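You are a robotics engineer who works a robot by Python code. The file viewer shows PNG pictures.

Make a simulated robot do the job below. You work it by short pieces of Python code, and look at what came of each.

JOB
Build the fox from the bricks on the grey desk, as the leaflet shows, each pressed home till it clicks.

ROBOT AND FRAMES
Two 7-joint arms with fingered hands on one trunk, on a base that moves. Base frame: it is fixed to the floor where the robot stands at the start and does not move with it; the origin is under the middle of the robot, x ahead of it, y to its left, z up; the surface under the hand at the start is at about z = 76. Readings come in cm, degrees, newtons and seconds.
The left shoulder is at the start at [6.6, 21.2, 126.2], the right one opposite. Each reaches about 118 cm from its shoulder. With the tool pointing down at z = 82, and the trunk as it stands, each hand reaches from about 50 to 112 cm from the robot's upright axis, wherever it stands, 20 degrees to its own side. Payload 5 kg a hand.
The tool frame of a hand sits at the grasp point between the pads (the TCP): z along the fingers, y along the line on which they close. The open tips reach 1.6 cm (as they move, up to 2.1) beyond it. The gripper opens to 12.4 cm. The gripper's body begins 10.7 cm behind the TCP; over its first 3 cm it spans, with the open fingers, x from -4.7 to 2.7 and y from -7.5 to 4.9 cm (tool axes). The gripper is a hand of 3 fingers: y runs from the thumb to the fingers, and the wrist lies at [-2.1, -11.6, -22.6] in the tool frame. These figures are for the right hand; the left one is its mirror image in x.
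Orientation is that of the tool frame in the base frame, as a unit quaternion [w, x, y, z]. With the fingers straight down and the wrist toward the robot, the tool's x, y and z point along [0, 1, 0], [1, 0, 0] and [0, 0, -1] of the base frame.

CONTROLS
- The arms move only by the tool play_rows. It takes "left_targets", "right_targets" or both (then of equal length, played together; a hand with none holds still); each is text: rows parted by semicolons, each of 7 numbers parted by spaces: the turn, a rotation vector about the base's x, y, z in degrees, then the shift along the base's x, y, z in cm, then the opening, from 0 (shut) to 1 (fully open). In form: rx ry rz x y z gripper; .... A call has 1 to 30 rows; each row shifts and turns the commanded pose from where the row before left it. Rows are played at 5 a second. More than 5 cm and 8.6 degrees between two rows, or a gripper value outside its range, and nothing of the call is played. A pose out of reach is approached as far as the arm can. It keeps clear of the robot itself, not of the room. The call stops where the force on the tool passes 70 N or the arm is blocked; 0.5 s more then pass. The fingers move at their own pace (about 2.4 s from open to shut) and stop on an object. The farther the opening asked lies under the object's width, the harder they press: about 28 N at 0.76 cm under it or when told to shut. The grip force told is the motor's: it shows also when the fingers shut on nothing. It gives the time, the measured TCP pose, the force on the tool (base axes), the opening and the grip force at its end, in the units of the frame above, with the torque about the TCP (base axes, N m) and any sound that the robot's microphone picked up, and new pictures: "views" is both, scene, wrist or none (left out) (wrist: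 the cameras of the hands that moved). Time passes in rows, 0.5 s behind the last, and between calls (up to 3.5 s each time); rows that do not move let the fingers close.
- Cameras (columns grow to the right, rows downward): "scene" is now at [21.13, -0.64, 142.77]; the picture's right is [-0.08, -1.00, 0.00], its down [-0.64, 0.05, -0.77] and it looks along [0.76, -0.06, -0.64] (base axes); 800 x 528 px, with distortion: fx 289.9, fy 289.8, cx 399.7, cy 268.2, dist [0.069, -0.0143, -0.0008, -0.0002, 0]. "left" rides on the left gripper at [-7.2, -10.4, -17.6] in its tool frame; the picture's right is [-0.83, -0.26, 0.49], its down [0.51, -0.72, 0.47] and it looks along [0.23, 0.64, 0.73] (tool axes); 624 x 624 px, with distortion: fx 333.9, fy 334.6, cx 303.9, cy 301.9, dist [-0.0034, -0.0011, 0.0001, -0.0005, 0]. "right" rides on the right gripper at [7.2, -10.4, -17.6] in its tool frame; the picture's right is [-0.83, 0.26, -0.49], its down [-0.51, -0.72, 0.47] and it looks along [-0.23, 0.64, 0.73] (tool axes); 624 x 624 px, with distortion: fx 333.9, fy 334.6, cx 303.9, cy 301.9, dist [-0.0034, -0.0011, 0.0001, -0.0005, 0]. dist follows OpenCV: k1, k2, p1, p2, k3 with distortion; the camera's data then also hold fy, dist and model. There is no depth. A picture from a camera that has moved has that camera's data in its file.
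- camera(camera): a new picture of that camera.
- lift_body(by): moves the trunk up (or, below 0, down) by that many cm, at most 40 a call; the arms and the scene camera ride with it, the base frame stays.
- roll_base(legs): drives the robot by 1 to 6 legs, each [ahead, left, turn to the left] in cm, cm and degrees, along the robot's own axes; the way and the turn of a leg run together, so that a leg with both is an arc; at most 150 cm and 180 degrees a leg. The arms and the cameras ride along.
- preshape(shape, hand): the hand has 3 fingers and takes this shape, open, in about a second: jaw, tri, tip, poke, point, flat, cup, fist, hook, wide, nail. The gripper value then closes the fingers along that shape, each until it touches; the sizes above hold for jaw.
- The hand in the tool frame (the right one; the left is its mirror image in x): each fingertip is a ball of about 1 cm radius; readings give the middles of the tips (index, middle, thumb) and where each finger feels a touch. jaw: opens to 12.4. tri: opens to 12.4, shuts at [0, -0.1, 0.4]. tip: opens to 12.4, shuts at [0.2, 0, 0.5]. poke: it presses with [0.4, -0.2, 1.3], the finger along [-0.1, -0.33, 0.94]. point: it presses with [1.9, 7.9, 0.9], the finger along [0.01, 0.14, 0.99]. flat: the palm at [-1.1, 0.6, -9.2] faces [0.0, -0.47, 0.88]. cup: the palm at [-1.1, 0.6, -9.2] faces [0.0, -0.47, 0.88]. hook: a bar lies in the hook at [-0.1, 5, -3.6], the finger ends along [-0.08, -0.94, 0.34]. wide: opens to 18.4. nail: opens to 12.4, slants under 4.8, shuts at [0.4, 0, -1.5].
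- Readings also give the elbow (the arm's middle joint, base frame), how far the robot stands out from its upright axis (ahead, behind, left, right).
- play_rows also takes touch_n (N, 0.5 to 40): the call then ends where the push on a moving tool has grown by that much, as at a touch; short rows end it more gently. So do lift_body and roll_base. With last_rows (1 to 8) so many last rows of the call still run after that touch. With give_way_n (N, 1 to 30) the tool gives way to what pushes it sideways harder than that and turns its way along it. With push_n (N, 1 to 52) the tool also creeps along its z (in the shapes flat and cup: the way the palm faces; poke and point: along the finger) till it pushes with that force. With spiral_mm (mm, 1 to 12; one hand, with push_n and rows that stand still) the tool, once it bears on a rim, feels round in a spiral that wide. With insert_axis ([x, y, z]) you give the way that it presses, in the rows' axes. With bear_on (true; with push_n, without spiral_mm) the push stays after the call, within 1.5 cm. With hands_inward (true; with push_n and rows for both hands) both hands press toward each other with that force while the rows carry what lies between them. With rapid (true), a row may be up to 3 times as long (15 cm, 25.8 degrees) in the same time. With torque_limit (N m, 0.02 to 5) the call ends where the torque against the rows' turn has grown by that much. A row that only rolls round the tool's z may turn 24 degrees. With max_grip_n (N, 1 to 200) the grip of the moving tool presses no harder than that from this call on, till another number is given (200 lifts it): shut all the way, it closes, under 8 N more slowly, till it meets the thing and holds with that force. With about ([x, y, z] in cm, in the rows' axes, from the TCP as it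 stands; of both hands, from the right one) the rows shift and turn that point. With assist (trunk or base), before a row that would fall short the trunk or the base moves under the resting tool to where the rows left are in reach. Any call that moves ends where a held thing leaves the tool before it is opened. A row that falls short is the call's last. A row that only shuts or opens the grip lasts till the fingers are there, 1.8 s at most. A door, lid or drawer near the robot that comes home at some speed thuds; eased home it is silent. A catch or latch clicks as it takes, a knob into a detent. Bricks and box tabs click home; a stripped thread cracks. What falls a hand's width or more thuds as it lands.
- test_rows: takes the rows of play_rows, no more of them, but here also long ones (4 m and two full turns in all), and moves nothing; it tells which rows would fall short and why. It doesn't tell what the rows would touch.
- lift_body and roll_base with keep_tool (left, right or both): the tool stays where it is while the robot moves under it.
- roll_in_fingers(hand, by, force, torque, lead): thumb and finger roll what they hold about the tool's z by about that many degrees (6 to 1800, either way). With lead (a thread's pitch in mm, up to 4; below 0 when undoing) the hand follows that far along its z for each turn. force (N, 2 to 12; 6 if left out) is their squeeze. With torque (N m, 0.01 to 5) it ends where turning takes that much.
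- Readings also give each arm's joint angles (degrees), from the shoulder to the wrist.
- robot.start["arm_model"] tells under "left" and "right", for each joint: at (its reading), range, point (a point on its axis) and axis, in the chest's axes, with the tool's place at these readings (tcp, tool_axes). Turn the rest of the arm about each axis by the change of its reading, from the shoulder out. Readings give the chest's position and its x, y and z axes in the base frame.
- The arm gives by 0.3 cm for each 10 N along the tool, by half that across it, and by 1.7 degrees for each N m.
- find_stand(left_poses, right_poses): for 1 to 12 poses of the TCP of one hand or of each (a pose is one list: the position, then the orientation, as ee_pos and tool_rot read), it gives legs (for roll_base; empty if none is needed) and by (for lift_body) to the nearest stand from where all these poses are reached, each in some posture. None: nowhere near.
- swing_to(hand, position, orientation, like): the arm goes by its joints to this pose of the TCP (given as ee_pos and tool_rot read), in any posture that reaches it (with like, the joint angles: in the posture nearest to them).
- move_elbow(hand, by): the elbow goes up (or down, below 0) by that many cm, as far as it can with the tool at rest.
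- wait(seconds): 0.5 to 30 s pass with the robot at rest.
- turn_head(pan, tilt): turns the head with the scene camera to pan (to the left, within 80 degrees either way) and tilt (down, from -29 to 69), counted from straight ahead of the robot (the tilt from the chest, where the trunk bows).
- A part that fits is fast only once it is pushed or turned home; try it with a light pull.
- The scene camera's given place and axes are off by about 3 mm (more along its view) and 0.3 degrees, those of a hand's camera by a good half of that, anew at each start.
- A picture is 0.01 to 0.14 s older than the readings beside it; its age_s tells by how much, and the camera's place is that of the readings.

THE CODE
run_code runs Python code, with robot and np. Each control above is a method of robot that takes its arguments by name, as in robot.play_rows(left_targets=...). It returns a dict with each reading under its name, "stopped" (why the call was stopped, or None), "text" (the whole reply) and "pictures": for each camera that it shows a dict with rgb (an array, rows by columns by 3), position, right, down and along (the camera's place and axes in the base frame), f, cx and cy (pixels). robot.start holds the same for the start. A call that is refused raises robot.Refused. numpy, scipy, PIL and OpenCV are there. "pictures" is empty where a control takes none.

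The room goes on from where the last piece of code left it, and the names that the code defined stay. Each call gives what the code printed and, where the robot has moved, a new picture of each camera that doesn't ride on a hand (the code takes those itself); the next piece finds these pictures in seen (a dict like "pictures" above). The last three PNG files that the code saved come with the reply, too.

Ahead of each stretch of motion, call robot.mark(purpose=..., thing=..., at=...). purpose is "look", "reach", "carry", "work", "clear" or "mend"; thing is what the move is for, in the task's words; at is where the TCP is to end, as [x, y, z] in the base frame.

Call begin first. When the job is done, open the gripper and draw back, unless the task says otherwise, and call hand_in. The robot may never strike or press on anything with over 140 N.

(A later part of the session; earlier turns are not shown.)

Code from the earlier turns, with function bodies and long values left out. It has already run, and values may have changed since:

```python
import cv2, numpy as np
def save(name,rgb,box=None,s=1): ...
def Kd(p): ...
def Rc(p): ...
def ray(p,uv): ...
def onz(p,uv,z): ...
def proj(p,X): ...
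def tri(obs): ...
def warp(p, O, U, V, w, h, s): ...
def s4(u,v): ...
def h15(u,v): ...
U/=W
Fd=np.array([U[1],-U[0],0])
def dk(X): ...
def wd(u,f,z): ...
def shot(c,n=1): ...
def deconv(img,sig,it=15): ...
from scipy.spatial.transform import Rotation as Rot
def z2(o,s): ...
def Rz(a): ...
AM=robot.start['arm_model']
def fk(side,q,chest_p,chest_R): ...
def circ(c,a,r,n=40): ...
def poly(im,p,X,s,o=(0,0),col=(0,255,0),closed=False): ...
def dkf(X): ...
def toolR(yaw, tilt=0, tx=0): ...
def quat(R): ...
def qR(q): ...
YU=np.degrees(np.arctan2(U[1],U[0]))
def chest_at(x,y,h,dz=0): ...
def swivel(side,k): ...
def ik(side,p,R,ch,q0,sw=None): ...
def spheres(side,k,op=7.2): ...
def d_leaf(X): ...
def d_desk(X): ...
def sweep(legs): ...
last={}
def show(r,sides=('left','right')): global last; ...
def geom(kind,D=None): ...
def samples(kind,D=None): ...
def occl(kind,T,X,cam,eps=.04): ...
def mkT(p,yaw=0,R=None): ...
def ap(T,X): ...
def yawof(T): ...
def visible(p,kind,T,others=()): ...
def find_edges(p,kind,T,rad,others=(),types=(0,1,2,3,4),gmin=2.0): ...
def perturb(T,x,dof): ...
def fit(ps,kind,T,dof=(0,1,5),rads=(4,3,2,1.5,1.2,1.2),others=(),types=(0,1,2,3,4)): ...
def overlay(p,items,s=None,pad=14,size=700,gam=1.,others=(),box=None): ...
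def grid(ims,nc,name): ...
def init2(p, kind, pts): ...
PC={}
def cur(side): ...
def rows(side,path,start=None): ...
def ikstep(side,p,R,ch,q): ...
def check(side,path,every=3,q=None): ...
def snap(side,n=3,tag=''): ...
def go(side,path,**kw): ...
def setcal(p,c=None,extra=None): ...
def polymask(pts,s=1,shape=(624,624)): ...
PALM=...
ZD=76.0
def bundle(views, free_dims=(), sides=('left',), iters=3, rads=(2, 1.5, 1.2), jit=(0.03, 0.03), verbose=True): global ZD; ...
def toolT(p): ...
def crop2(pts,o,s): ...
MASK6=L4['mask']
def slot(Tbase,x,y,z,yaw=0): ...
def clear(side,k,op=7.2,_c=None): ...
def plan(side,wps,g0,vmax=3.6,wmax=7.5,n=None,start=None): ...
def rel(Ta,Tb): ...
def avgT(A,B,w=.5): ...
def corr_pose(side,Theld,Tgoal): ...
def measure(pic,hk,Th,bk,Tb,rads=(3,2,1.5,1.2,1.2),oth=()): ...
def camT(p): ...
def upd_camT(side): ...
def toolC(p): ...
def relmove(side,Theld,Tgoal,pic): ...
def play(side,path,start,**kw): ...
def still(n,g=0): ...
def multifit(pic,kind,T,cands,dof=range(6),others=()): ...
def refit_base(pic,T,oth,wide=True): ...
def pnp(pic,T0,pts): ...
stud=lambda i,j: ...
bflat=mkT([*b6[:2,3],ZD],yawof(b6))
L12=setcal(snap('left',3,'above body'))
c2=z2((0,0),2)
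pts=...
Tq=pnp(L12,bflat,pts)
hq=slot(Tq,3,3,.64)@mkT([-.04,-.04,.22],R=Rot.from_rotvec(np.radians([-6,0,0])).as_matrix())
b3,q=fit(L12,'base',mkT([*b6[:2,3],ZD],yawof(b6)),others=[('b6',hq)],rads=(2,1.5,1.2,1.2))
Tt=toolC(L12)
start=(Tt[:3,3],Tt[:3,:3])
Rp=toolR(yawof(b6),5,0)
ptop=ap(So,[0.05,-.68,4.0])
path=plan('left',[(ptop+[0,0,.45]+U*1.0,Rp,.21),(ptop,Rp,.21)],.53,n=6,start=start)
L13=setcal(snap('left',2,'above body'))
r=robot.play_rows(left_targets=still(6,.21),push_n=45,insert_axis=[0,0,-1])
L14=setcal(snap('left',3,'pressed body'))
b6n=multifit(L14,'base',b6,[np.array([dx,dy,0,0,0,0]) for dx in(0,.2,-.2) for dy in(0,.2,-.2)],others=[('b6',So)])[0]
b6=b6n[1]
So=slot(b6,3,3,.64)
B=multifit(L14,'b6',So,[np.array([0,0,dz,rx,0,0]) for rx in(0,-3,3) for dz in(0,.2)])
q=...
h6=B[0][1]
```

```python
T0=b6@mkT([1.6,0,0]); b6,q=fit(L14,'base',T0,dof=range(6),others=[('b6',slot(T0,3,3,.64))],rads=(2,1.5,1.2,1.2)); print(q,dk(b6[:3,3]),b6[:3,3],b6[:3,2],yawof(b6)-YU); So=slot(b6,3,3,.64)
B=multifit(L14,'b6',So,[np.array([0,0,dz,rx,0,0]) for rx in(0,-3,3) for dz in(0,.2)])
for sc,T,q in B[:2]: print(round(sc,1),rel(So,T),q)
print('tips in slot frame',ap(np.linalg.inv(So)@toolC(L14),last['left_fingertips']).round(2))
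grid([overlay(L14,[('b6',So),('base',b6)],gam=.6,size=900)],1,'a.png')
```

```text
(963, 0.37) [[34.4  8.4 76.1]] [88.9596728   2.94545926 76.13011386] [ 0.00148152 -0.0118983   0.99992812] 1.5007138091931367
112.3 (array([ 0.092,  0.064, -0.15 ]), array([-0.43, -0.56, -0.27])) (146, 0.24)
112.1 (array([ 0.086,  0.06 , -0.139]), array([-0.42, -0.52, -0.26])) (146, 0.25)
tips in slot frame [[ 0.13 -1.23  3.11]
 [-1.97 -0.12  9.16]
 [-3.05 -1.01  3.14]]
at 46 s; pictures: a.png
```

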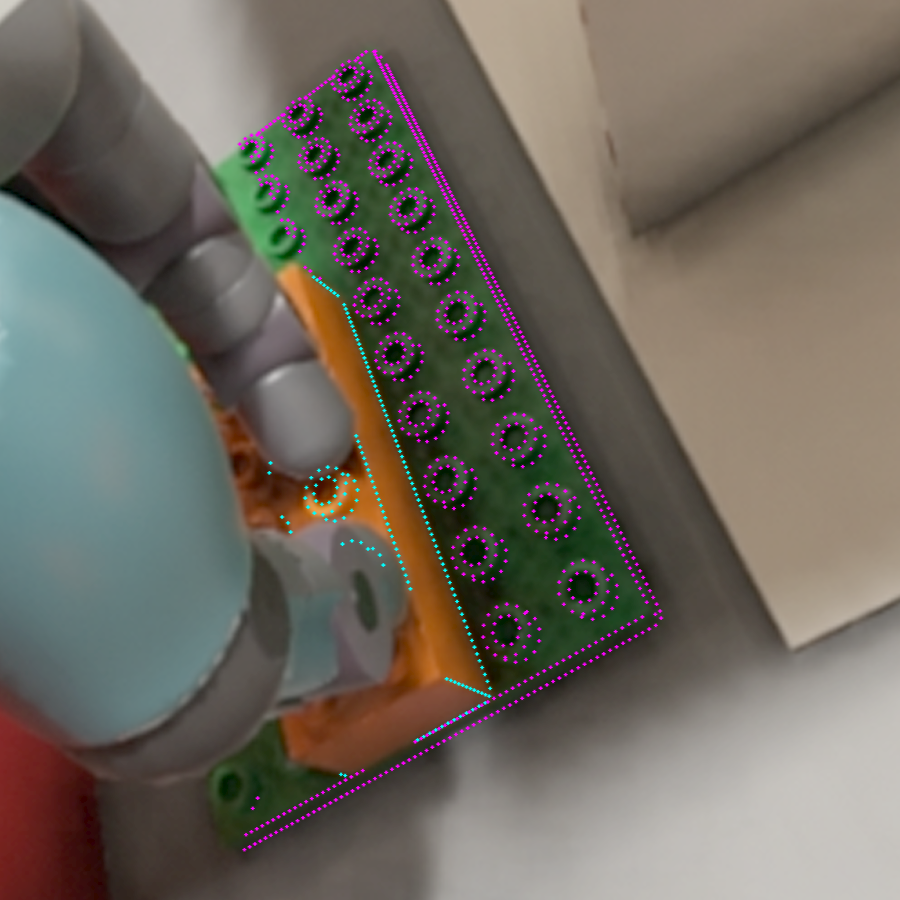

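```python
Tt=toolC(L14); start=(Tt[:3,3]+[.1,.2,-2.5],Tt[:3,:3])
Rg=toolR(yawof(b6),5,-1.5); pg=ap(So,[0.3,0,1.55])-Rg@[0,0,.4]
robot.mark(purpose='reach',thing='orange 2x6 brick, as the handle of the base plate',at=pg.round(1).tolist())
p1=start[0]+[0,0,3.3]
path=[(start[0]+[0,0,1.2],start[1],.21),(start[0]+[0,0,2.4],start[1],.21),(p1,start[1],.21)]+plan('left',[(pg+[0,0,2.4],Rg,.88)],.21,n=3,start=(p1,start[1]))
path+=[(path[-1][0],Rg,.88)]
r=play('left',path,start)
L15=setcal(snap('left',3,'over body'))
L15['mask']=polymask([PALM,[(590,790),(690,860),(730,970),(715,1020),(660,1020),(580,1000),(555,930)],[(470,450),(530,490),(600,610),(570,645),(470,560)]],2)
b6n,q=fit(L15,'base',b6,dof=range(6),others=[('b6',So)],rads=(3,2,1.5,1.2,1.2)); print(q,rel(b6,b6n)); b6=b6n; So=slot(b6,3,3,.64)
h6,q=fit(L15,'b6',So,dof=range(6),rads=(2,1.5,1.2,1.2)); print(q,rel(So,h6))
print('tips in slot frame',ap(np.linalg.inv(So)@toolC(L15),last['left_fingertips']).round(2))
grid([overlay(L15,[('b6',So),('base',b6),PC['black']],gam=.6,size=1000)],1,'a.png')
```

```text
t 48.0 stopped: None | base [1.76, -25.09, -17.5] chest [6.43, -26.76, 127.06]
left pos [86.42, 4.7, 81.16] dk [31.3, 8.4, 81.2] yaw -34.02 z [0.054, 0.06, -0.997] F [0.3, 0.6, -0.2] T [0.01, 0.02, 0.03] w 11.15 g 0.1
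   q [37.2, 47.5, 0.6, 92.5, 53.6, -66.7, -16.8] sw 50 {'wall': (3.3, 'wrist'), 'leaf': (3.3, 'cam'), 'desk': (8.7, 'knuck')} tips [[-0.09, 6.42, 0.5], [1.29, -0.47, -5.71], [0.09, -6.53, 0.39]]
  >> left joints allow a turn about the tool's z of: [160.0, -240.0]
(1, 0.0) (array([-5.718, -6.732, 22.232]), array([-29.41, -14.62,  -4.28]))
Traceback (most recent call last):
  File "code40", line 12, in <module>
    h6,q=fit(L15,'b6',So,dof=range(6),rads=(2,1.5,1.2,1.2)); print(q,rel(So,h6))
         ~~~^^^^^^^^^^^^^^^^^^^^^^^^^^^^^^^^^^^^^^^^^^^^^^^
  File "code14", line 77, in fit
    r=least_squares(f,np.zeros(len(dof)),loss='cauchy',f_scale=rad*.35,diff_step=None); T=perturb(T,r.x,dof)
  File "code14", line 76, in <lambda>
    f=lambda x:np.concatenate([((proj(p,ap(perturb(T,x,dof),X[i]))-uv)*n).sum(1)*w for p,i,uv,n,w in ob if len(i)])
               ~~~~~~~~~~~~~~^^^^^^^^^^^^^^^^^^^^^^^^^^^^^^^^^^^^^^^^^^^^^^^^^^^^^^^^^^^^^^^^^^^^^^^^^^^^^^^^^^^^^^
ValueError: need at least one array to concatenate
at 48 s; pictures: scene
```

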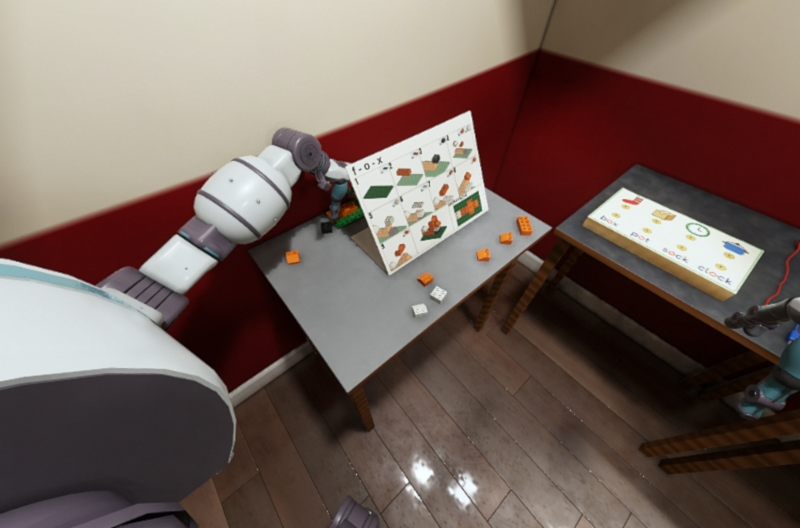

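```python
save('l.png',(255*(L15['rgb']/255.)**.6).astype(np.uint8),None,2)
S3=shot('scene',4); save('s.png',(255*(S3['rgb']/255.)**.6).astype(np.uint8),(280,160,400,270),9)
```

```text
at 48 s; pictures: l.png, s.png
```

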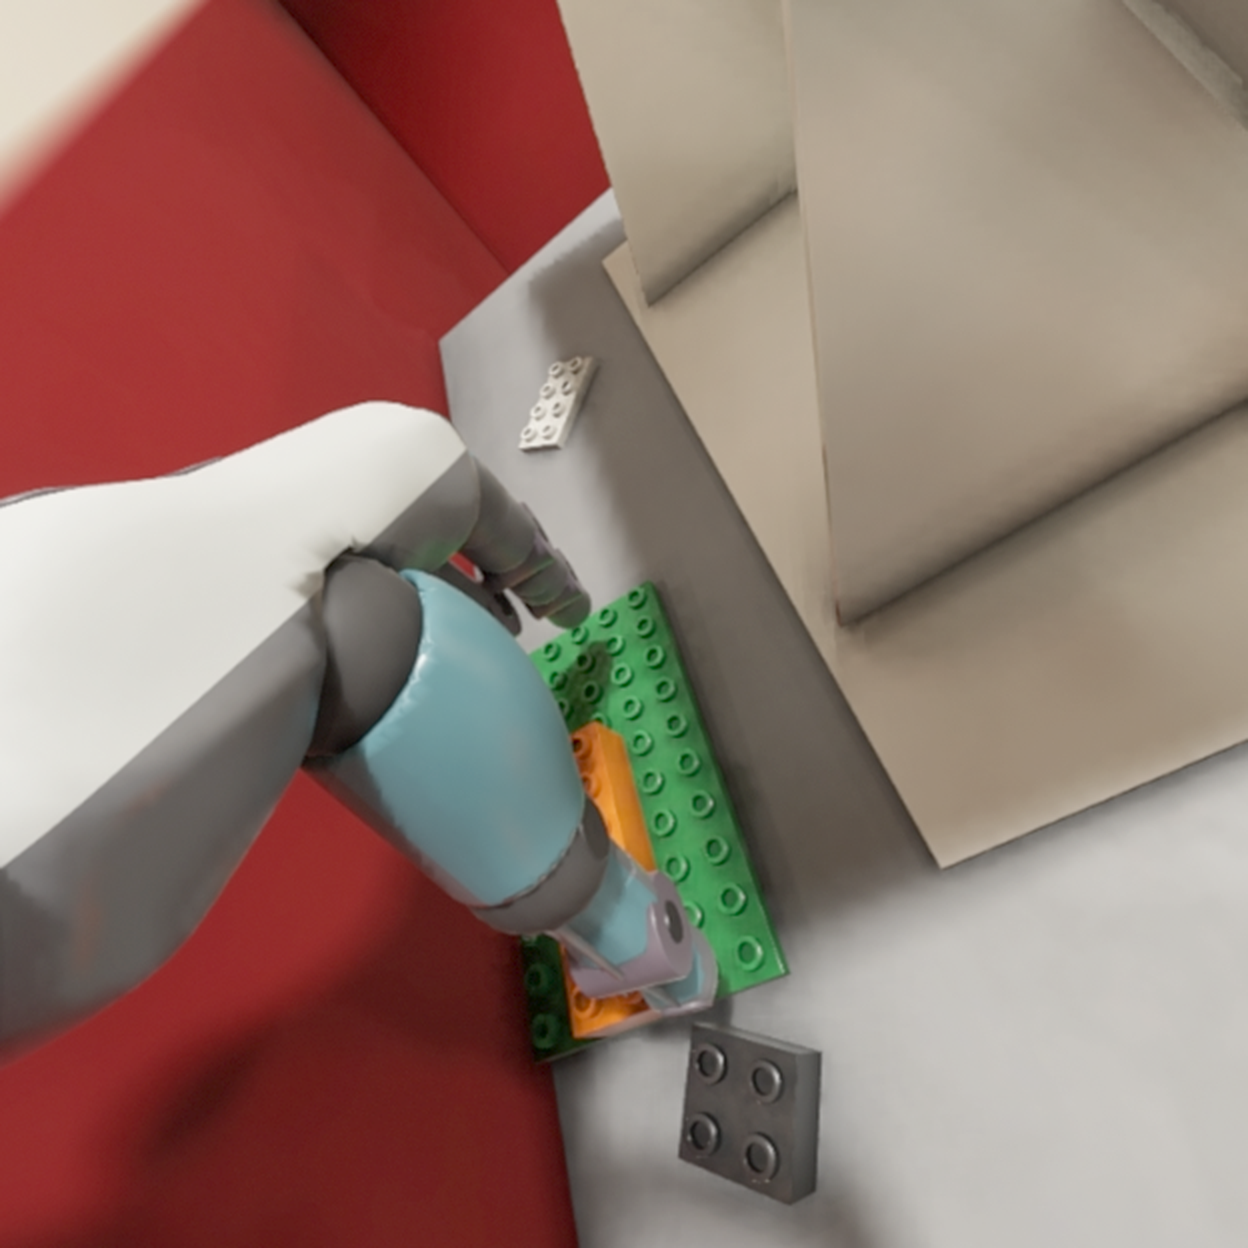

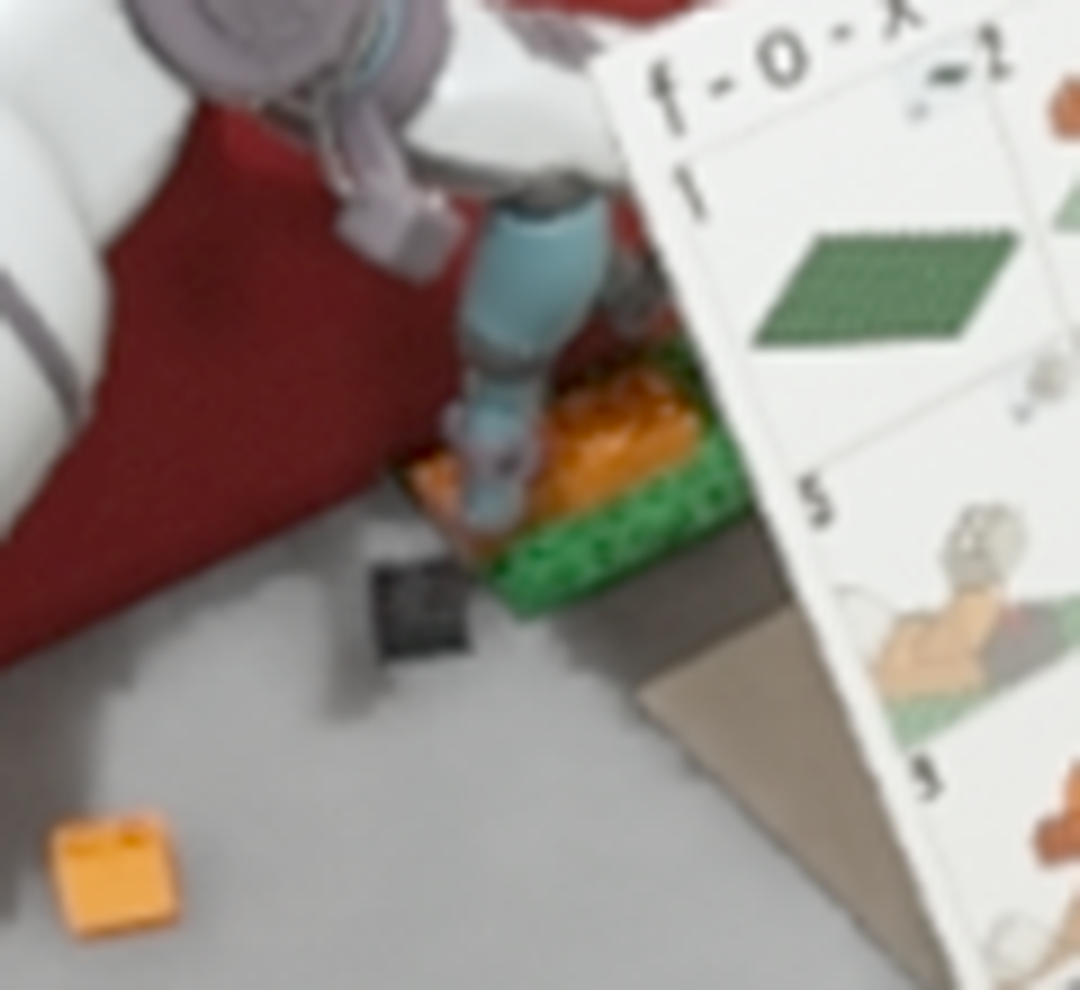

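```python
pts=[(stud(i,0),c2(*q)) for i,q in enumerate([(748,952),(731,898),(715,848),(700,802),(687,760),(674,722),(664,687),(654,655),(644,626),(636,597)])]+[(stud(9,1),c2(607,616)),(stud(9,2),c2(578,634)),(stud(9,3),c2(551,651)),(stud(0,5),c2(543,1030)),(stud(1,5),c2(537,977))]
Tq=pnp(L15,bflat,pts)
b6,q=fit(L15,'base',Tq,dof=range(6),others=[('b6',slot(Tq,3,3,.64))],rads=(2,1.5,1.2,1.2)); print(q,dk(b6[:3,3]),b6[:3,3],b6[:3,2],yawof(b6)-YU); So=slot(b6,3,3,.64)
print('plate corners',dk(ap(b6,[[-8,-4.8,0],[8,-4.8,0],[8,4.8,0],[-8,4.8,0]])))
Tk,q=fit(L15,'b2',PC['black'][1],rads=(4,3,2,1.5,1.2)); Tk6,q=fit(L15,'b2',Tk,dof=(0,1,2,5),rads=(2,1.5,1.2)); print('black',rel(PC['black'][1],Tk),rel(PC['black'][1],Tk6),q)
print('black corners',dk(ap(Tk,[[1.6,1.6,0],[1.6,-1.6,0],[-1.6,-1.6,0],[-1.6,1.6,0]])))
print('brick ends',dk(ap(So,[[-4.8,0,0],[4.8,0,0]])))
grid([overlay(L15,[('b6',So),('base',b6),('b2',Tk)],gam=.6,size=1000)],1,'a.png')
```

```text
pnp res 0.69
(875, 0.37) [[32.5  5.2 76. ]] [89.21779359  6.64774105 75.98465689] [-0.00398335 -0.00450128  0.99998194] -2.1243180286381858
plate corners [[24.3  9.7 76. ]
 [40.3 10.3 76. ]
 [40.6  0.7 76. ]
 [24.6  0.1 76. ]]
black (array([-0.03 , -0.062,  0.   ]), array([ 0.  ,  0.  , -0.09])) (array([-0.066,  0.007, -0.177]), array([ 0.  ,  0.  , -0.01])) (259, 0.4)
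black corners [[23.9  6.9 76. ]
 [22.3  9.7 76. ]
 [19.5  8.2 76. ]
 [21.1  5.4 76. ]]
brick ends [[24.5  4.9 76.6]
 [34.   5.2 76.6]]
at 48 s; pictures: a.png
```

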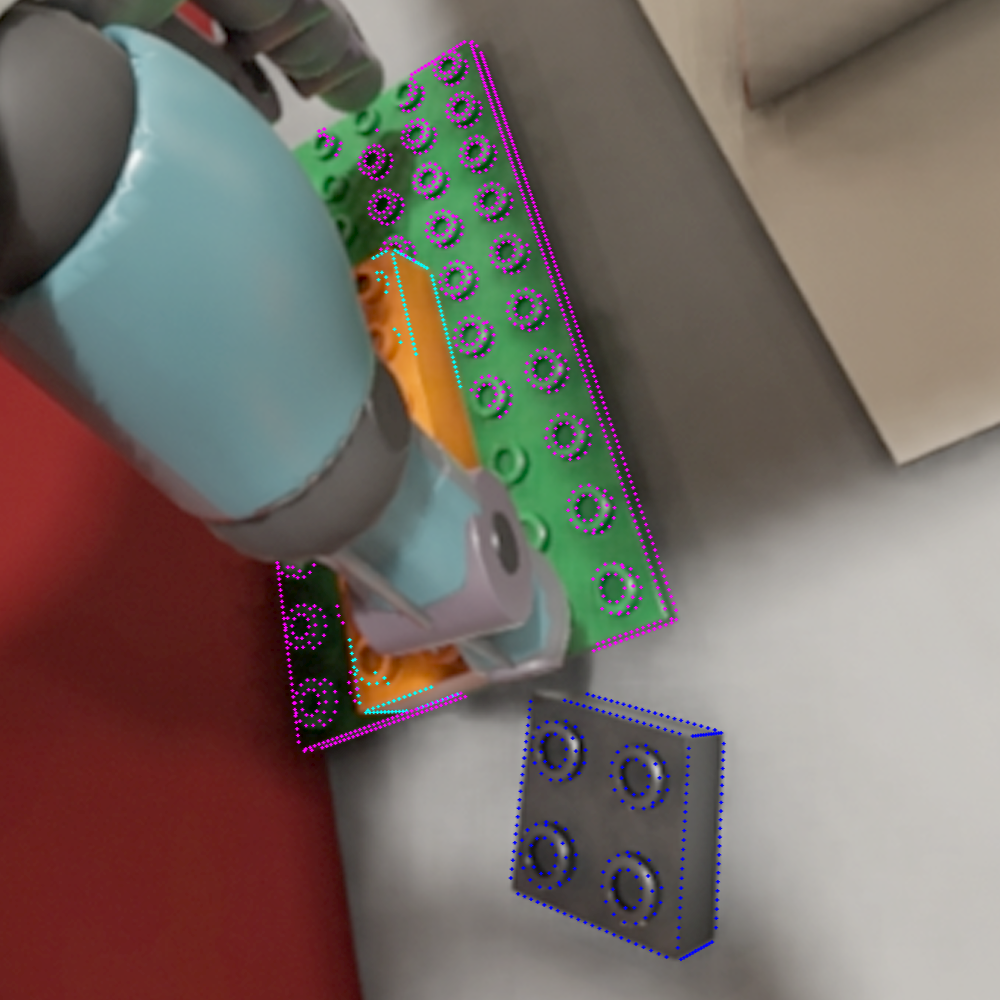

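```python
b6=mkT([*b6[:2,3],76.05],yawof(b6)); So=slot(b6,3,3,.64)
Tt=toolC(L15); start=(Tt[:3,3],Tt[:3,:3])
Rg=toolR(yawof(b6),15,-1.5); pg=ap(So,[0.2,0,1.58])-Rg@[0,0,.45]
robot.mark(purpose='reach',thing='orange 2x6 brick, as the handle of the base plate',at=pg.round(1).tolist())
path=plan('left',[(pg+[0,0,2.0],Rg,.85),(pg,Rg,.85)],.88,n=7,start=start)
check('left',path,2)
r=play('left',path+[(pg,Rg,.85),(pg,Rg,0),(pg,Rg,0)],start)
L16=setcal(snap('left',3,'grip body')); L16['mask']=MASK6
save('l.png',(255*(L16['rgb']/255.)**.6).astype(np.uint8),(200,230,500,624),3)
```

```text
0 [31.1, 7.9, 81.1] err 0.0 sw 50 [37.0, 48.0, 1.0, 93.0, 54.0, -66.0, -17.0] {'wall': (3.1, 'wrist'), 'leaf': (3.9, 'cam'), 'desk': (8.6, 'knuck')}
   2 [29.9, 5.8, 81.0] err 0.0 sw 52 [34.0, 49.0, 2.0, 93.0, 52.0, -63.0, -21.0] {'wall': (2.7, 'wrist'), 'leaf': (6.0, 'cam'), 'desk': (8.4, 'knuck')}
   4 [29.4, 5.2, 80.3] err 0.0 sw 53 [32.0, 50.0, 2.0, 95.0, 49.0, -60.0, -22.0] {'wall': (3.4, 'wrist'), 'leaf': (7.0, 'cam'), 'desk': (7.6, 'knuck')}
   6 [29.4, 5.2, 78.7] err 0.0 sw 53 [32.0, 49.0, 1.0, 93.0, 49.0, -59.0, -23.0] {'wall': (3.4, 'wrist'), 'leaf': (7.5, 'wrist'), 'desk': (6.0, 'knuck')}
  worst {'wall': (2.7, 'wrist', 2), 'leaf': (3.9, 'cam', 0), 'desk': (6.0, 'knuck', 6)} rows 7
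t 51.0 stopped: None | base [1.76, -25.09, -17.5] chest [6.43, -26.76, 127.06]
left pos [86.51, 8.24, 78.68] dk [29.3, 5.4, 78.7] yaw -37.73 z [0.179, 0.192, -0.965] F [-0.4, -0.2, -0.3] T [0.02, 0.01, 0.02] w 9.22 g 27.9
   q [32.0, 49.1, 1.0, 93.6, 48.7, -58.9, -22.6] sw 54 {'wall': (3.6, 'wrist'), 'leaf': (7.3, 'wrist'), 'desk': (6.1, 'knuck')} tips [[-0.03, 5.36, 0.47], [1.28, -0.55, -6.14], [-0.02, -5.46, 0.38]]
  >> left_mean force: [-0.12, 0.02, 0.07]
  >> left_touch: [[0.03, 4.83, 0.45], -, [-0.02, -4.74, 0.42]]
  >> right_mean force: [0.05, 0.14, 0.23]
  >> left joints allow a turn about the tool's z of: [170.0, -250.0]
at 51 s; pictures: scene, l.png
```

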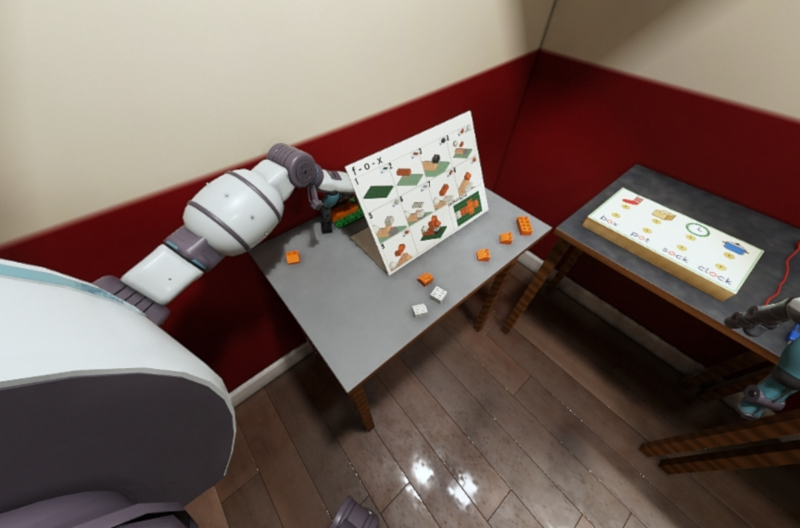

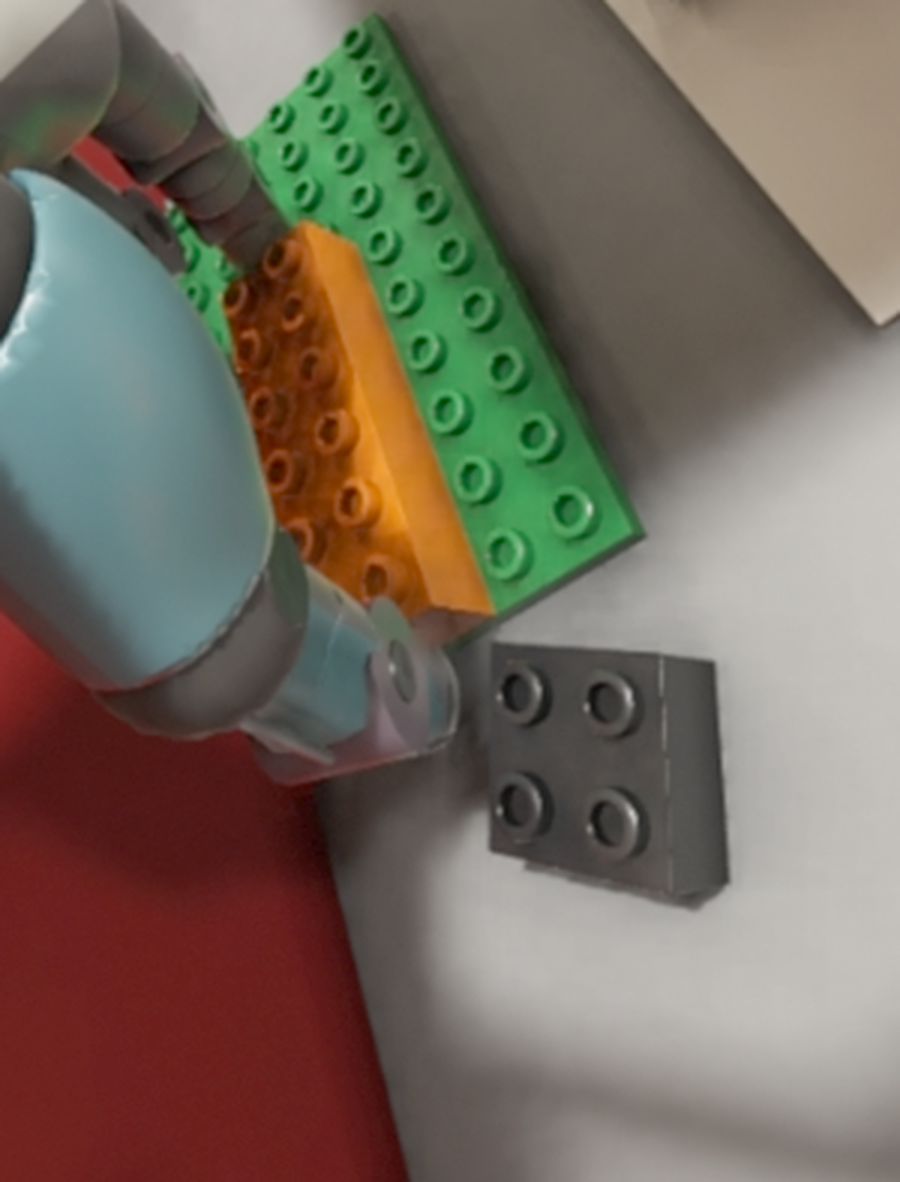

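```python
Bb=multifit(L16,'base',b6,[np.array([dx,dy,0,0,0,0]) for dx in(0,.25) for dy in(0,-.2,.2)],others=[('b6',So)]); print(Bb[0][0],rel(b6,Bb[0][1]),Bb[0][2]); b6=Bb[0][1]
Tk,q=fit(L16,'b2',PC['black'][1],rads=(4,3,2,1.5,1.2)); print('black',rel(PC['black'][1],Tk),q)
bfl=mkT([*b6[:2,3],76.05],yawof(b6)); INB=np.linalg.inv(toolC(L16))@bfl
SITE=mkT(wd(12.5,37,76.05),YU)
def tool_for(Tobj,INH): T=Tobj@np.linalg.inv(INH); return T[:3,3],T[:3,:3]
Tt=toolC(L16); start=(Tt[:3,3],Tt[:3,:3]); u0,f0,_=dkf(bfl[:3,3])
wps=[tool_for(mkT(wd(u0+.2,f0+.5,78.4),yawof(bfl)),INB)+(0,),tool_for(mkT(wd(u0-.8,f0+2,80.2),yawof(bfl)),INB)+(0,),tool_for(mkT(wd(21,11,80.8),YU),INB)+(0,),tool_for(mkT(wd(14,23,80.3),YU),INB)+(0,),tool_for(mkT(wd(12.5,35,78.2),YU),INB)+(0,),tool_for(mkT(wd(12.5,37,76.6),YU),INB)+(0,)]
path=plan('left',wps,0,vmax=2.6,start=start)
q=check('left',[(a,b,.8) for a,b,c in path],3)
print([round(min(d_leaf(c) for c in ap(mkT(p,R=R)@INB,[[8,-4.8,.6],[8,4.8,.6],[8,0,.6],[4,-4.8,.6]])),1) for p,R,g in path])
robot.mark(purpose='carry',thing='base plate with the 2x6, to the free corner of the desk',at=(path[-1][0]-[0,0,.55]).round(1).tolist())
r=play('left',path,start)
L17=setcal(snap('left',3,'over site')); L17['mask']=MASK6
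b6,q=fit(L17,'base',toolC(L17)@INB,dof=range(6),others=[('b6',slot(toolC(L17)@INB,3,3,.64))],rads=(3,2,1.5,1.2,1.2)); print(q,rel(SITE,b6))
save('l.png',(255*(L17['rgb']/255.)**.7).astype(np.uint8),None,1.5)
```

```text
551.8736635836651 (array([ 0.135, -0.112, -0.047]), array([ 0.28, -0.03, -0.05])) (925, 0.33)
black (array([-0.103, -0.167,  0.   ]), array([ 0. ,  0. , -0.3])) (226, 0.44)
   0 [29.5, 5.4, 79.5] err 0.0 sw 54 [32.0, 49.0, 1.0, 94.0, 49.0, -59.0, -22.0] {'wall': (3.7, 'wrist'), 'leaf': (7.2, 'cam'), 'desk': (6.8, 'knuck')}
   3 [26.4, 8.4, 83.1] err 0.0 sw 56 [26.0, 52.0, 6.0, 104.0, 48.0, -63.0, -17.0] {'wall': (6.8, 'wrist'), 'leaf': (6.1, 'hand'), 'desk': (10.4, 'knuck')}
   6 [18.6, 10.6, 83.5] err 0.0 sw 59 [10.0, 52.0, 18.0, 114.0, 49.0, -62.0, -14.0] {'wall': (9.4, 'wrist'), 'leaf': (7.6, 'hand'), 'desk': (10.7, 'knuck')}
   9 [13.8, 15.8, 83.3] err 0.0 sw 60 [0.0, 48.0, 24.0, 123.0, 46.0, -64.0, -11.0] {'wall': (14.6, 'knuck'), 'leaf': (7.7, 'knuck'), 'desk': (10.6, 'knuck')}
   12 [10.8, 23.1, 83.0] err 0.0 sw 58 [-5.0, 43.0, 25.0, 133.0, 40.0, -66.0, -7.0] {'wall': (21.9, 'knuck'), 'leaf': (7.2, 'knuck'), 'desk': (10.2, 'knuck')}
   15 [9.5, 30.6, 82.1] err 0.0 sw 55 [-7.0, 38.0, 19.0, 141.0, 30.0, -69.0, -3.0] {'wall': (27.0, 'elbow'), 'leaf': (8.6, 'knuck'), 'desk': (9.3, 'knuck')}
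   18 [9.2, 36.7, 79.7] err 0.0 sw 49 [-7.0, 33.0, 11.0, 144.0, 20.0, -70.0, -1.0] {'wall': (31.0, 'elbow'), 'leaf': (10.7, 'knuck'), 'desk': (6.9, 'knuck')}
   19 [9.2, 37.1, 79.3] err 0.0 sw 49 [-7.0, 33.0, 10.0, 144.0, 19.0, -70.0, -1.0] {'wall': (31.4, 'elbow'), 'leaf': (10.8, 'knuck'), 'desk': (6.5, 'knuck')}
  worst {'wall': (3.7, 'wrist', 0), 'leaf': (6.1, 'hand', 2), 'desk': (6.5, 'knuck', 19)} rows 20
[np.float64(6.7), np.float64(6.7), np.float64(5.4), np.float64(4.3), np.float64(3.9), np.float64(3.4), np.float64(4.4), np.float64(5.6), np.float64(7.1), np.float64(8.5), np.float64(6.6), np.float64(5.0), np.float64(3.9), np.float64(3.7), np.float64(4.2), np.float64(4.4), np.float64(4.7), np.float64(4.8), np.float64(4.7), np.float64(4.7)]
t 55.4 stopped: None | base [1.76, -25.09, -17.5] chest [6.42, -26.75, 127.09]
left pos [51.85, -6.04, 79.03] dk [9.2, 37.1, 79.0] yaw -35.65 z [0.169, 0.196, -0.966] F [0.6, 1.1, 0.0] T [0.02, 0.01, -0.01] w 9.02 g 28.3
   q [-6.7, 32.1, 10.0, 143.1, 19.7, -69.9, -1.7] sw 48 {'wall': (31.7, 'elbow'), 'leaf': (10.6, 'knuck'), 'desk': (6.3, 'knuck')} tips [[-0.1, 5.35, 0.51], [1.31, -0.29, -7.04], [-0.13, -5.55, 0.47]]
  >> left_touch: [[-0.13, 4.73, 0.49], -, [-0.14, -4.7, 0.36]]
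  >> left joints allow a turn about the tool's z of: [260.0, 0.0]
(979, 0.34) (array([0.001, 0.069, 0.193]), array([-0.4 , -0.21, -0.06]))
at 55 s; pictures: scene, l.png
```

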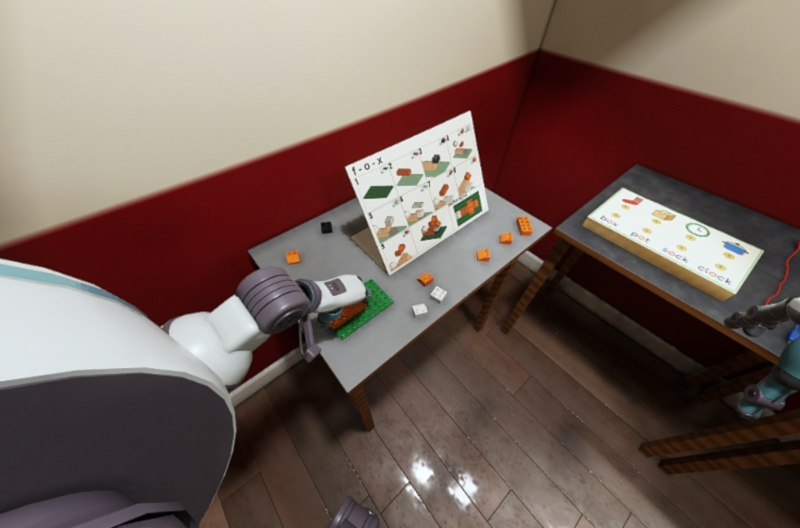

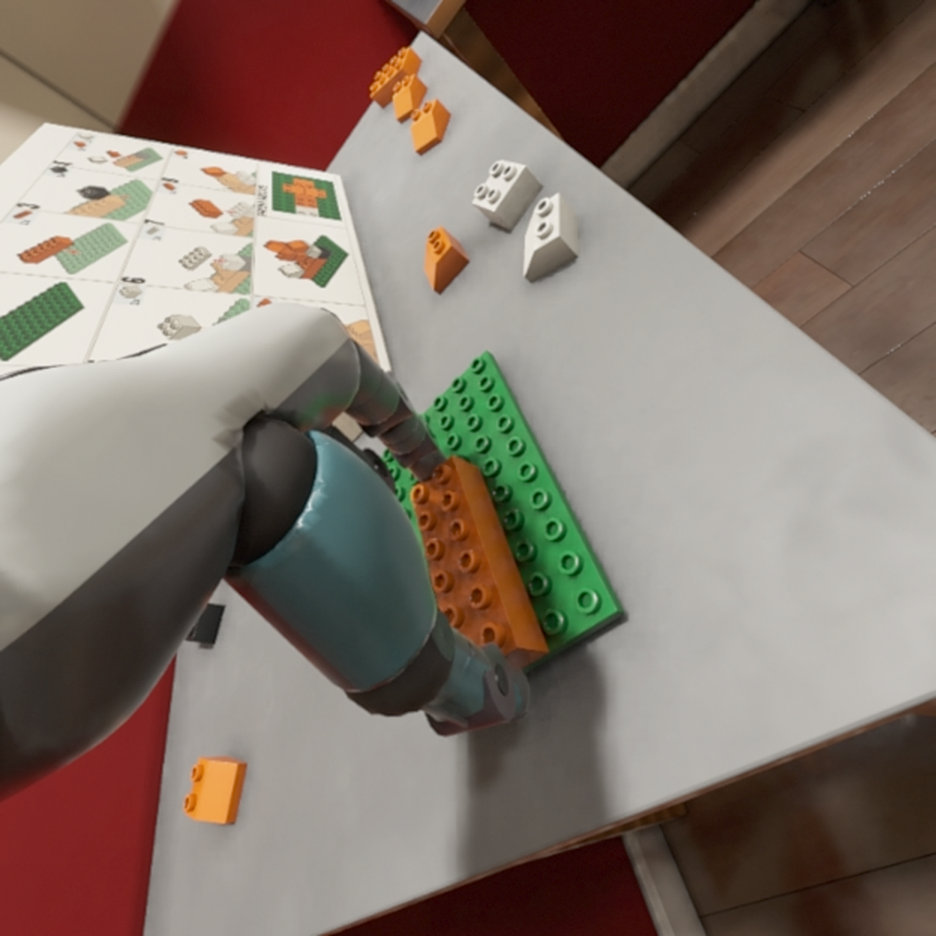

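```python
ch=(last['chest position'],last['chest axes'])
def best_ik(side,p,R,ch,sws=(60,45,75,90),op=2.8):
    out=[]
    for sw in sws:
        b=None
        for q0 in ([last[side+'_joint angles']]+([[40,60,-30,115,100,-55,-80],[40,60,-30,125,-20,-80,100]] if side=='left' else [[103,10,-105,112,-135,52,-130],[101,-7,-108,103,-132,100,-43]])):
            q,e=ik(side,p,R,ch,q0,sw)
            if b is None or e<b[1]-1e-3: b=(q,e)
            if e<.05: break
        rg=np.array(AM[side]['range']); m=np.minimum(b[0]-rg[:,0],rg[:,1]-b[0]); c=clear(side,fk(side,b[0],*ch),op)
        out.append(f"{sw}:{'X' if b[1]>.2 else ''}j{m.argmin()+1}={m.min():.0f},w{c['wall'][0]:.0f},l{c['leaf'][0]:.0f}")
    return ' '.join(out)
for phi in(YU,YU+22,YU+45):
    Sx=mkT(wd(12.5,37,76.05),phi); print('phi',round(phi))
    for n,side,loc,yaw,t in[('black','left',(7,3,2.3),-90,23),('sl4','left',(5.3,3,4.2),-90,8),('wp narrow','left',(7,3,5.6),-90,-40),('wp narrow2','left',(7,3,5.6),90,-40),('wp ends','left',(7,3,5.6),0,26),('earL','left',(6,4.3,8.6),0,8),
                            ('tail','right',(.7,3,4.2),90,0),('w2','right',(7,3,4.2),90,0),('earR','right',(6,1.7,8.6),0,0)]:
        p=slot(Sx,*loc)[:3,3]+[0,0,.4]; print('  ',n,best_ik(side,p,toolR(phi+yaw,t),ch,(45,60,80) if side=='left' else (60,75,95)))
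```

```text
phi -35
   black 45:j4=23,w20,l10 60:j4=23,w18,l10 80:j4=23,w10,l10
   sl4 45:j6=12,w20,l9 60:j4=24,w15,l9 80:j4=24,w8,l9
   wp narrow 45:Xj6=0,w13,l-2 60:Xj6=0,w13,l-2 80:j6=11,w8,l-2
   wp narrow2 45:j4=1,w29,l11 60:j4=1,w20,l11 80:j4=1,w10,l11
   wp ends 45:j4=2,w26,l9 60:j4=2,w17,l9 80:j4=2,w8,l9
   earL 45:j4=3,w26,l8 60:j4=3,w18,l8 80:j4=3,w10,l8
   tail 60:j5=18,w32,l17 75:j5=21,w32,l17 95:j2=21,w32,l17
   w2 60:j7=13,w32,l7 75:j7=24,w32,l7 95:j2=28,w32,l7
   earR 60:Xj6=0,w31,l11 75:j6=0,w30,l11 95:j2=10,w30,l11
phi -13
   black 45:j4=18,w23,l11 60:j4=18,w20,l11 80:j4=18,w12,l11
   sl4 45:j4=19,w22,l13 60:j4=19,w17,l13 80:j4=19,w10,l13
   wp narrow 45:Xj6=0,w14,l-4 60:j6=8,w13,l-4 80:j6=22,w8,l-4
   wp narrow2 45:j4=4,w24,l13 60:j6=1,w16,l13 80:Xj6=0,w9,l13
   wp ends 45:j4=4,w23,l7 60:j4=4,w15,l7 80:j4=4,w7,l7
   earL 45:j4=0,w26,l8 60:j4=0,w18,l8 80:j4=0,w9,l8
   tail 60:Xj7=0,w34,l19 75:j7=6,w34,l18 95:j7=19,w34,l18
   w2 60:Xj7=0,w30,l9 75:Xj7=0,w30,l9 95:Xj7=0,w30,l9
   earR 60:j5=4,w34,l9 75:j6=12,w34,l9 95:j2=15,w34,l9
phi 10
   black 45:j4=12,w26,l9 60:j4=12,w22,l9 80:j4=12,w13,l9
   sl4 45:j4=14,w24,l11 60:j4=14,w19,l11 80:j4=14,w11,l11
   wp narrow 45:j6=9,w10,l2 60:j6=21,w10,l2 80:j6=36,w8,l2
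   wp narrow2 45:Xj6=0,w32,l14 60:Xj6=0,w31,l14 80:Xj6=0,w7,l14
   wp ends 45:Xj6=0,w23,l6 60:Xj6=0,w14,l6 80:j6=2,w7,l6
   earL 45:j4=0,w24,l9 60:j4=0,w16,l9 80:j4=0,w8,l9
   tail 60:Xj7=0,w37,l21 75:Xj7=0,w37,l20 95:Xj7=0,w37,l20
   w2 60:Xj7=0,w30,l12 75:Xj7=0,w30,l12 95:Xj5=0,w30,l10
   earR 60:j5=6,w33,l8 75:j5=14,w33,l8 95:j2=20,w33,l8
at 55 s; pictures: none, as the robot has not moved
```

```python
print('tips in brick frame',ap(np.linalg.inv(slot(b6,3,3,.64))@toolC(L17),L17['tips']).round(2))
r=robot.play_rows(left_targets='; '.join(['0 0 0 0 0 -0.15 0']*4)+'; 0 0 0 0 0 0 0.9',touch_n=3,last_rows=1); show(r,['left'])
L18=setcal(snap('left',3,'plate down')); L18['mask']=MASK6
b6,q=fit(L18,'base',SITE,dof=range(6),others=[('b6',slot(SITE,3,3,.64))],rads=(4,3,2,1.5,1.2,1.2)); print(q,rel(SITE,b6))
h6,q=fit(L18,'b6',slot(b6,3,3,.64),dof=range(6),rads=(2,1.5,1.2,1.2)); print(q,rel(slot(b6,3,3,.64),h6))
BASE=mkT([*b6[:2,3],76.05],yawof(b6)); PC['base'][1]=BASE
robot.mark(purpose='clear',thing='base plate with the 2x6',at=wd(9.5,33,82).round(1).tolist())
Tk=avgT(Tk,Tk6); Tk=mkT([*Tk[:2,3],76.05],yawof(Tk))
def grasp_pose(T,loc,yaw_off,tilt,tx=0,tip=(0,0,.47)):
    R=toolR(yawof(T)+yaw_off,tilt,tx); return ap(T,loc)-R@np.array(tip),R
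pg,Rg=grasp_pose(Tk,[0,0,1.58],0,23)
Tt=toolC(L18); start=(Tt[:3,3],Tt[:3,:3])
path=plan('left',[(start[0]+[0,0,2.6]-Fd*1.5,start[1],.9),(wd(12,22,84),toolR(-48,19),.6),(pg+[0,0,3.6]-U*1.5+Fd*1.5,Rg,.4),(pg+[0,0,2.6],Rg,.4)],.9,vmax=3.4,start=start)
q=check('left',path,3)
robot.mark(purpose='reach',thing='black 2x2 brick',at=pg.round(1).tolist())
r=play('left',path,start)
L19=setcal(snap('left',3,'hover black'))
grid([overlay(L19,[('b2',Tk)],gam=.5,size=800,pad=60)],1,'a.png')
```

```text
tips in brick frame [[ 5.31 -0.11  1.74]
 [-0.5  -0.71  9.27]
 [-5.59 -0.07  1.54]]
t 56.9 stopped: stopped in row 5 (left hand): the force on the tool changed by as much as was asked; the commanded pose now lies on the row's line, as far along as the tool got | base [1.76, -25.09, -17.5] chest [6.41, -26.76, 127.09]
left pos [52.12, -6.1, 78.74] dk [9.5, 37.0, 78.7] yaw -35.64 z [0.167, 0.195, -0.966] F [-0.9, 0.1, 0.1] T [-0.03, -0.01, 0.02] w 9.53 g 0.2
   q [-6.7, 32.0, 9.8, 142.7, 19.6, -69.4, -1.8] sw 48 {'wall': (31.8, 'elbow'), 'leaf': (10.4, 'knuck'), 'desk': (6.0, 'knuck')} tips [[-0.01, 5.67, 0.46], [1.31, -0.29, -7.04], [0.03, -5.72, 0.34]]
  >> left_touch: [[-0.05, 4.86, 0.4], -, [-0.03, -4.73, 0.35]]
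  >> left joints allow a turn about the tool's z of: [260.0, -10.0]
  >> stopped in row 5 (left hand): the force on the tool changed by as much as was asked; the commanded pose now lies on the row's line, as far along as the tool got
(627, 0.53) (array([ 1.127,  0.612, -1.716]), array([-0.74, -8.37, -3.32]))
(247, 0.47) (array([ 0.112, -0.028, -0.003]), array([-1.32,  0.13, -2.3 ]))
   0 [9.5, 36.7, 79.7] err 0.0 sw 49 [-6.0, 33.0, 11.0, 144.0, 21.0, -71.0, -2.0] {'wall': (31.2, 'elbow'), 'leaf': (10.2, 'knuck'), 'desk': (7.0, 'knuck')}
   3 [10.2, 29.6, 83.3] err 0.0 sw 58 [-7.0, 42.0, 20.0, 140.0, 36.0, -68.0, -8.0] {'wall': (24.5, 'elbow'), 'leaf': (8.2, 'knuck'), 'desk': (10.4, 'knuck')}
   6 [12.7, 20.1, 83.9] err 0.0 sw 66 [-6.0, 51.0, 25.0, 128.0, 51.0, -60.0, -22.0] {'wall': (17.5, 'fore'), 'leaf': (6.8, 'knuck'), 'desk': (10.9, 'knuck')}
   9 [17.7, 12.0, 82.6] err 0.0 sw 72 [1.0, 60.0, 19.0, 112.0, 66.0, -51.0, -41.0] {'wall': (7.9, 'wrist'), 'leaf': (7.6, 'hand'), 'desk': (9.4, 'knuck')}
   12 [21.5, 7.7, 80.7] err 0.0 sw 73 [12.0, 63.0, 8.0, 102.0, 74.0, -48.0, -52.0] {'wall': (3.0, 'wrist'), 'leaf': (9.6, 'hand'), 'desk': (7.4, 'knuck')}
  worst {'wall': (3.0, 'wrist', 12), 'leaf': (6.8, 'knuck', 5), 'desk': (7.0, 'knuck', 0)} rows 13
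t 60.5 stopped: None | base [1.76, -25.09, -17.5] chest [6.35, -26.66, 127.11]
left pos [78.79, 11.16, 80.69] dk [21.3, 7.5, 80.7] yaw -64.77 z [0.35, 0.167, -0.922] F [-0.5, -0.2, 0.3] T [-0.02, 0.03, 0.01] w 4.82 g 0.0
   q [12.3, 61.6, 9.0, 101.5, 74.1, -49.4, -53.3] sw 72 {'wall': (2.6, 'wrist'), 'leaf': (9.9, 'hand'), 'desk': (7.6, 'knuck')} tips [[-0.1, 3.43, 0.49], [1.29, -0.37, -5.7], [-0.03, -3.52, 0.35]]
  >> left joints allow a turn about the tool's z of: [160.0, -360.0]
at 60 s; pictures: scene, a.png
```

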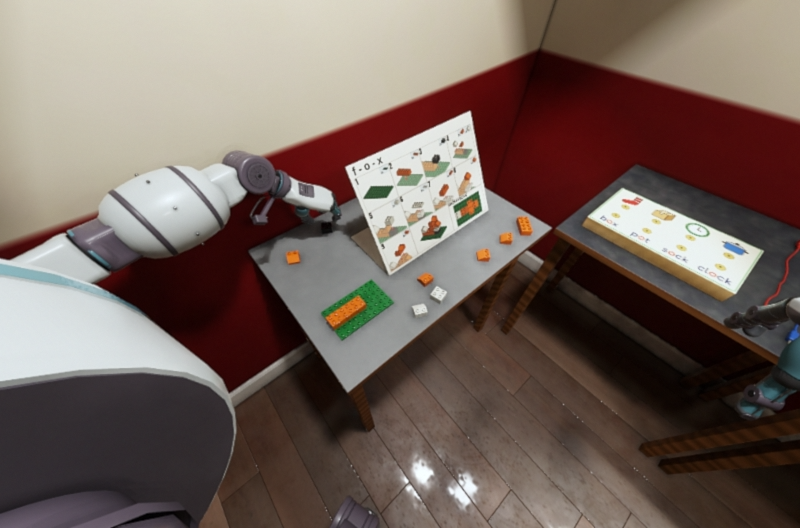

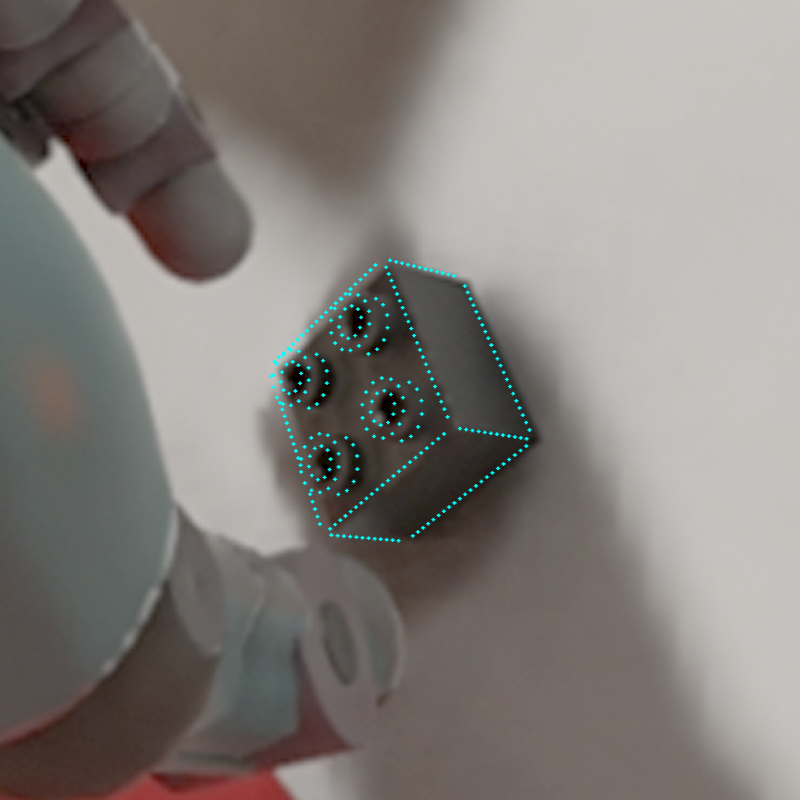

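```python
Bb=multifit(L18,'base',SITE,[np.array([dx,dy,0,0,0,0]) for dx in(0,.3,-.2) for dy in(0,.2,-.2)],others=[('b6',slot(SITE,3,3,.64))]); print(Bb[0][0],rel(SITE,Bb[0][1]),Bb[0][2])
b6=Bb[0][1]; BASE=mkT([*b6[:2,3],76.05],yawof(b6)); PC['base'][1]=BASE
S4=shot('scene',3)
T3,q=fit(L19,'b2',Tk,rads=(3,2,1.5,1.2,1.2)); T4,q2=fit(L19,'b2',T3,dof=(0,1,2,5),rads=(2,1.5,1.2,1.2)); print(rel(Tk,T3),rel(Tk,T4),q,q2)
grid([overlay(S4,[('base',BASE),('b6',slot(BASE,3,3,.64))],size=600),overlay(L19,[('b2',T3)],gam=.5,size=600)],2,'a.png')
Tk=avgT(T3,T4,.3)
pg,Rg=grasp_pose(Tk,[0,0,1.58],0,23,tip=(-.04,0,.45))
Tt=toolC(L19); start=(Tt[:3,3],Tt[:3,:3])
path=plan('left',[(pg,Rg,.4)],.4,n=3,start=start)
r=play('left',path+[(pg,Rg,.4),(pg,Rg,0),(pg,Rg,0)],start)
L20=setcal(snap('left',3,'grip black'))
save('l.png',(255*(L20['rgb']/255.)**.5).astype(np.uint8),(240,290,390,450),7)
```

```text
624.664838347673 (array([ 0.2  , -0.012, -0.016]), array([ 0.42, -0.04,  0.01])) (947, 0.33)
(array([-0.134, -0.144,  0.   ]), array([0.  , 0.  , 0.53])) (array([ 0.022,  0.032, -0.236]), array([0.  , 0.  , 0.39])) (233, 0.34) (236, 0.29)
t 62.9 stopped: None | base [1.77, -25.09, -17.5] chest [6.35, -26.66, 127.11]
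left pos [78.92, 10.79, 78.06] dk [21.6, 7.7, 78.1] yaw -63.94 z [0.352, 0.172, -0.92] F [1.6, 0.8, 2.8] T [0.05, -0.06, 0.03] w 2.63 g 27.5
   q [13.6, 59.8, 6.3, 100.0, 71.8, -47.6, -53.3] sw 71 {'wall': (3.0, 'wrist'), 'leaf': (9.7, 'knuck'), 'desk': (4.8, 'knuck')} tips [[-0.69, 2.1, 0.5], [1.33, -0.39, -6.19], [0.03, -2.29, 0.36]]
  >> left_mean force: [0.15, -0.07, 0.36]
  >> left_touch: [[-0.54, 1.51, 0.51], -, [-0.01, -1.63, 0.29]]
  >> right_mean force: [-0.06, -0.08, -0.03]
  >> left joints allow a turn about the tool's z of: [160.0, -360.0]
at 63 s; pictures: scene, a.png, l.png
```

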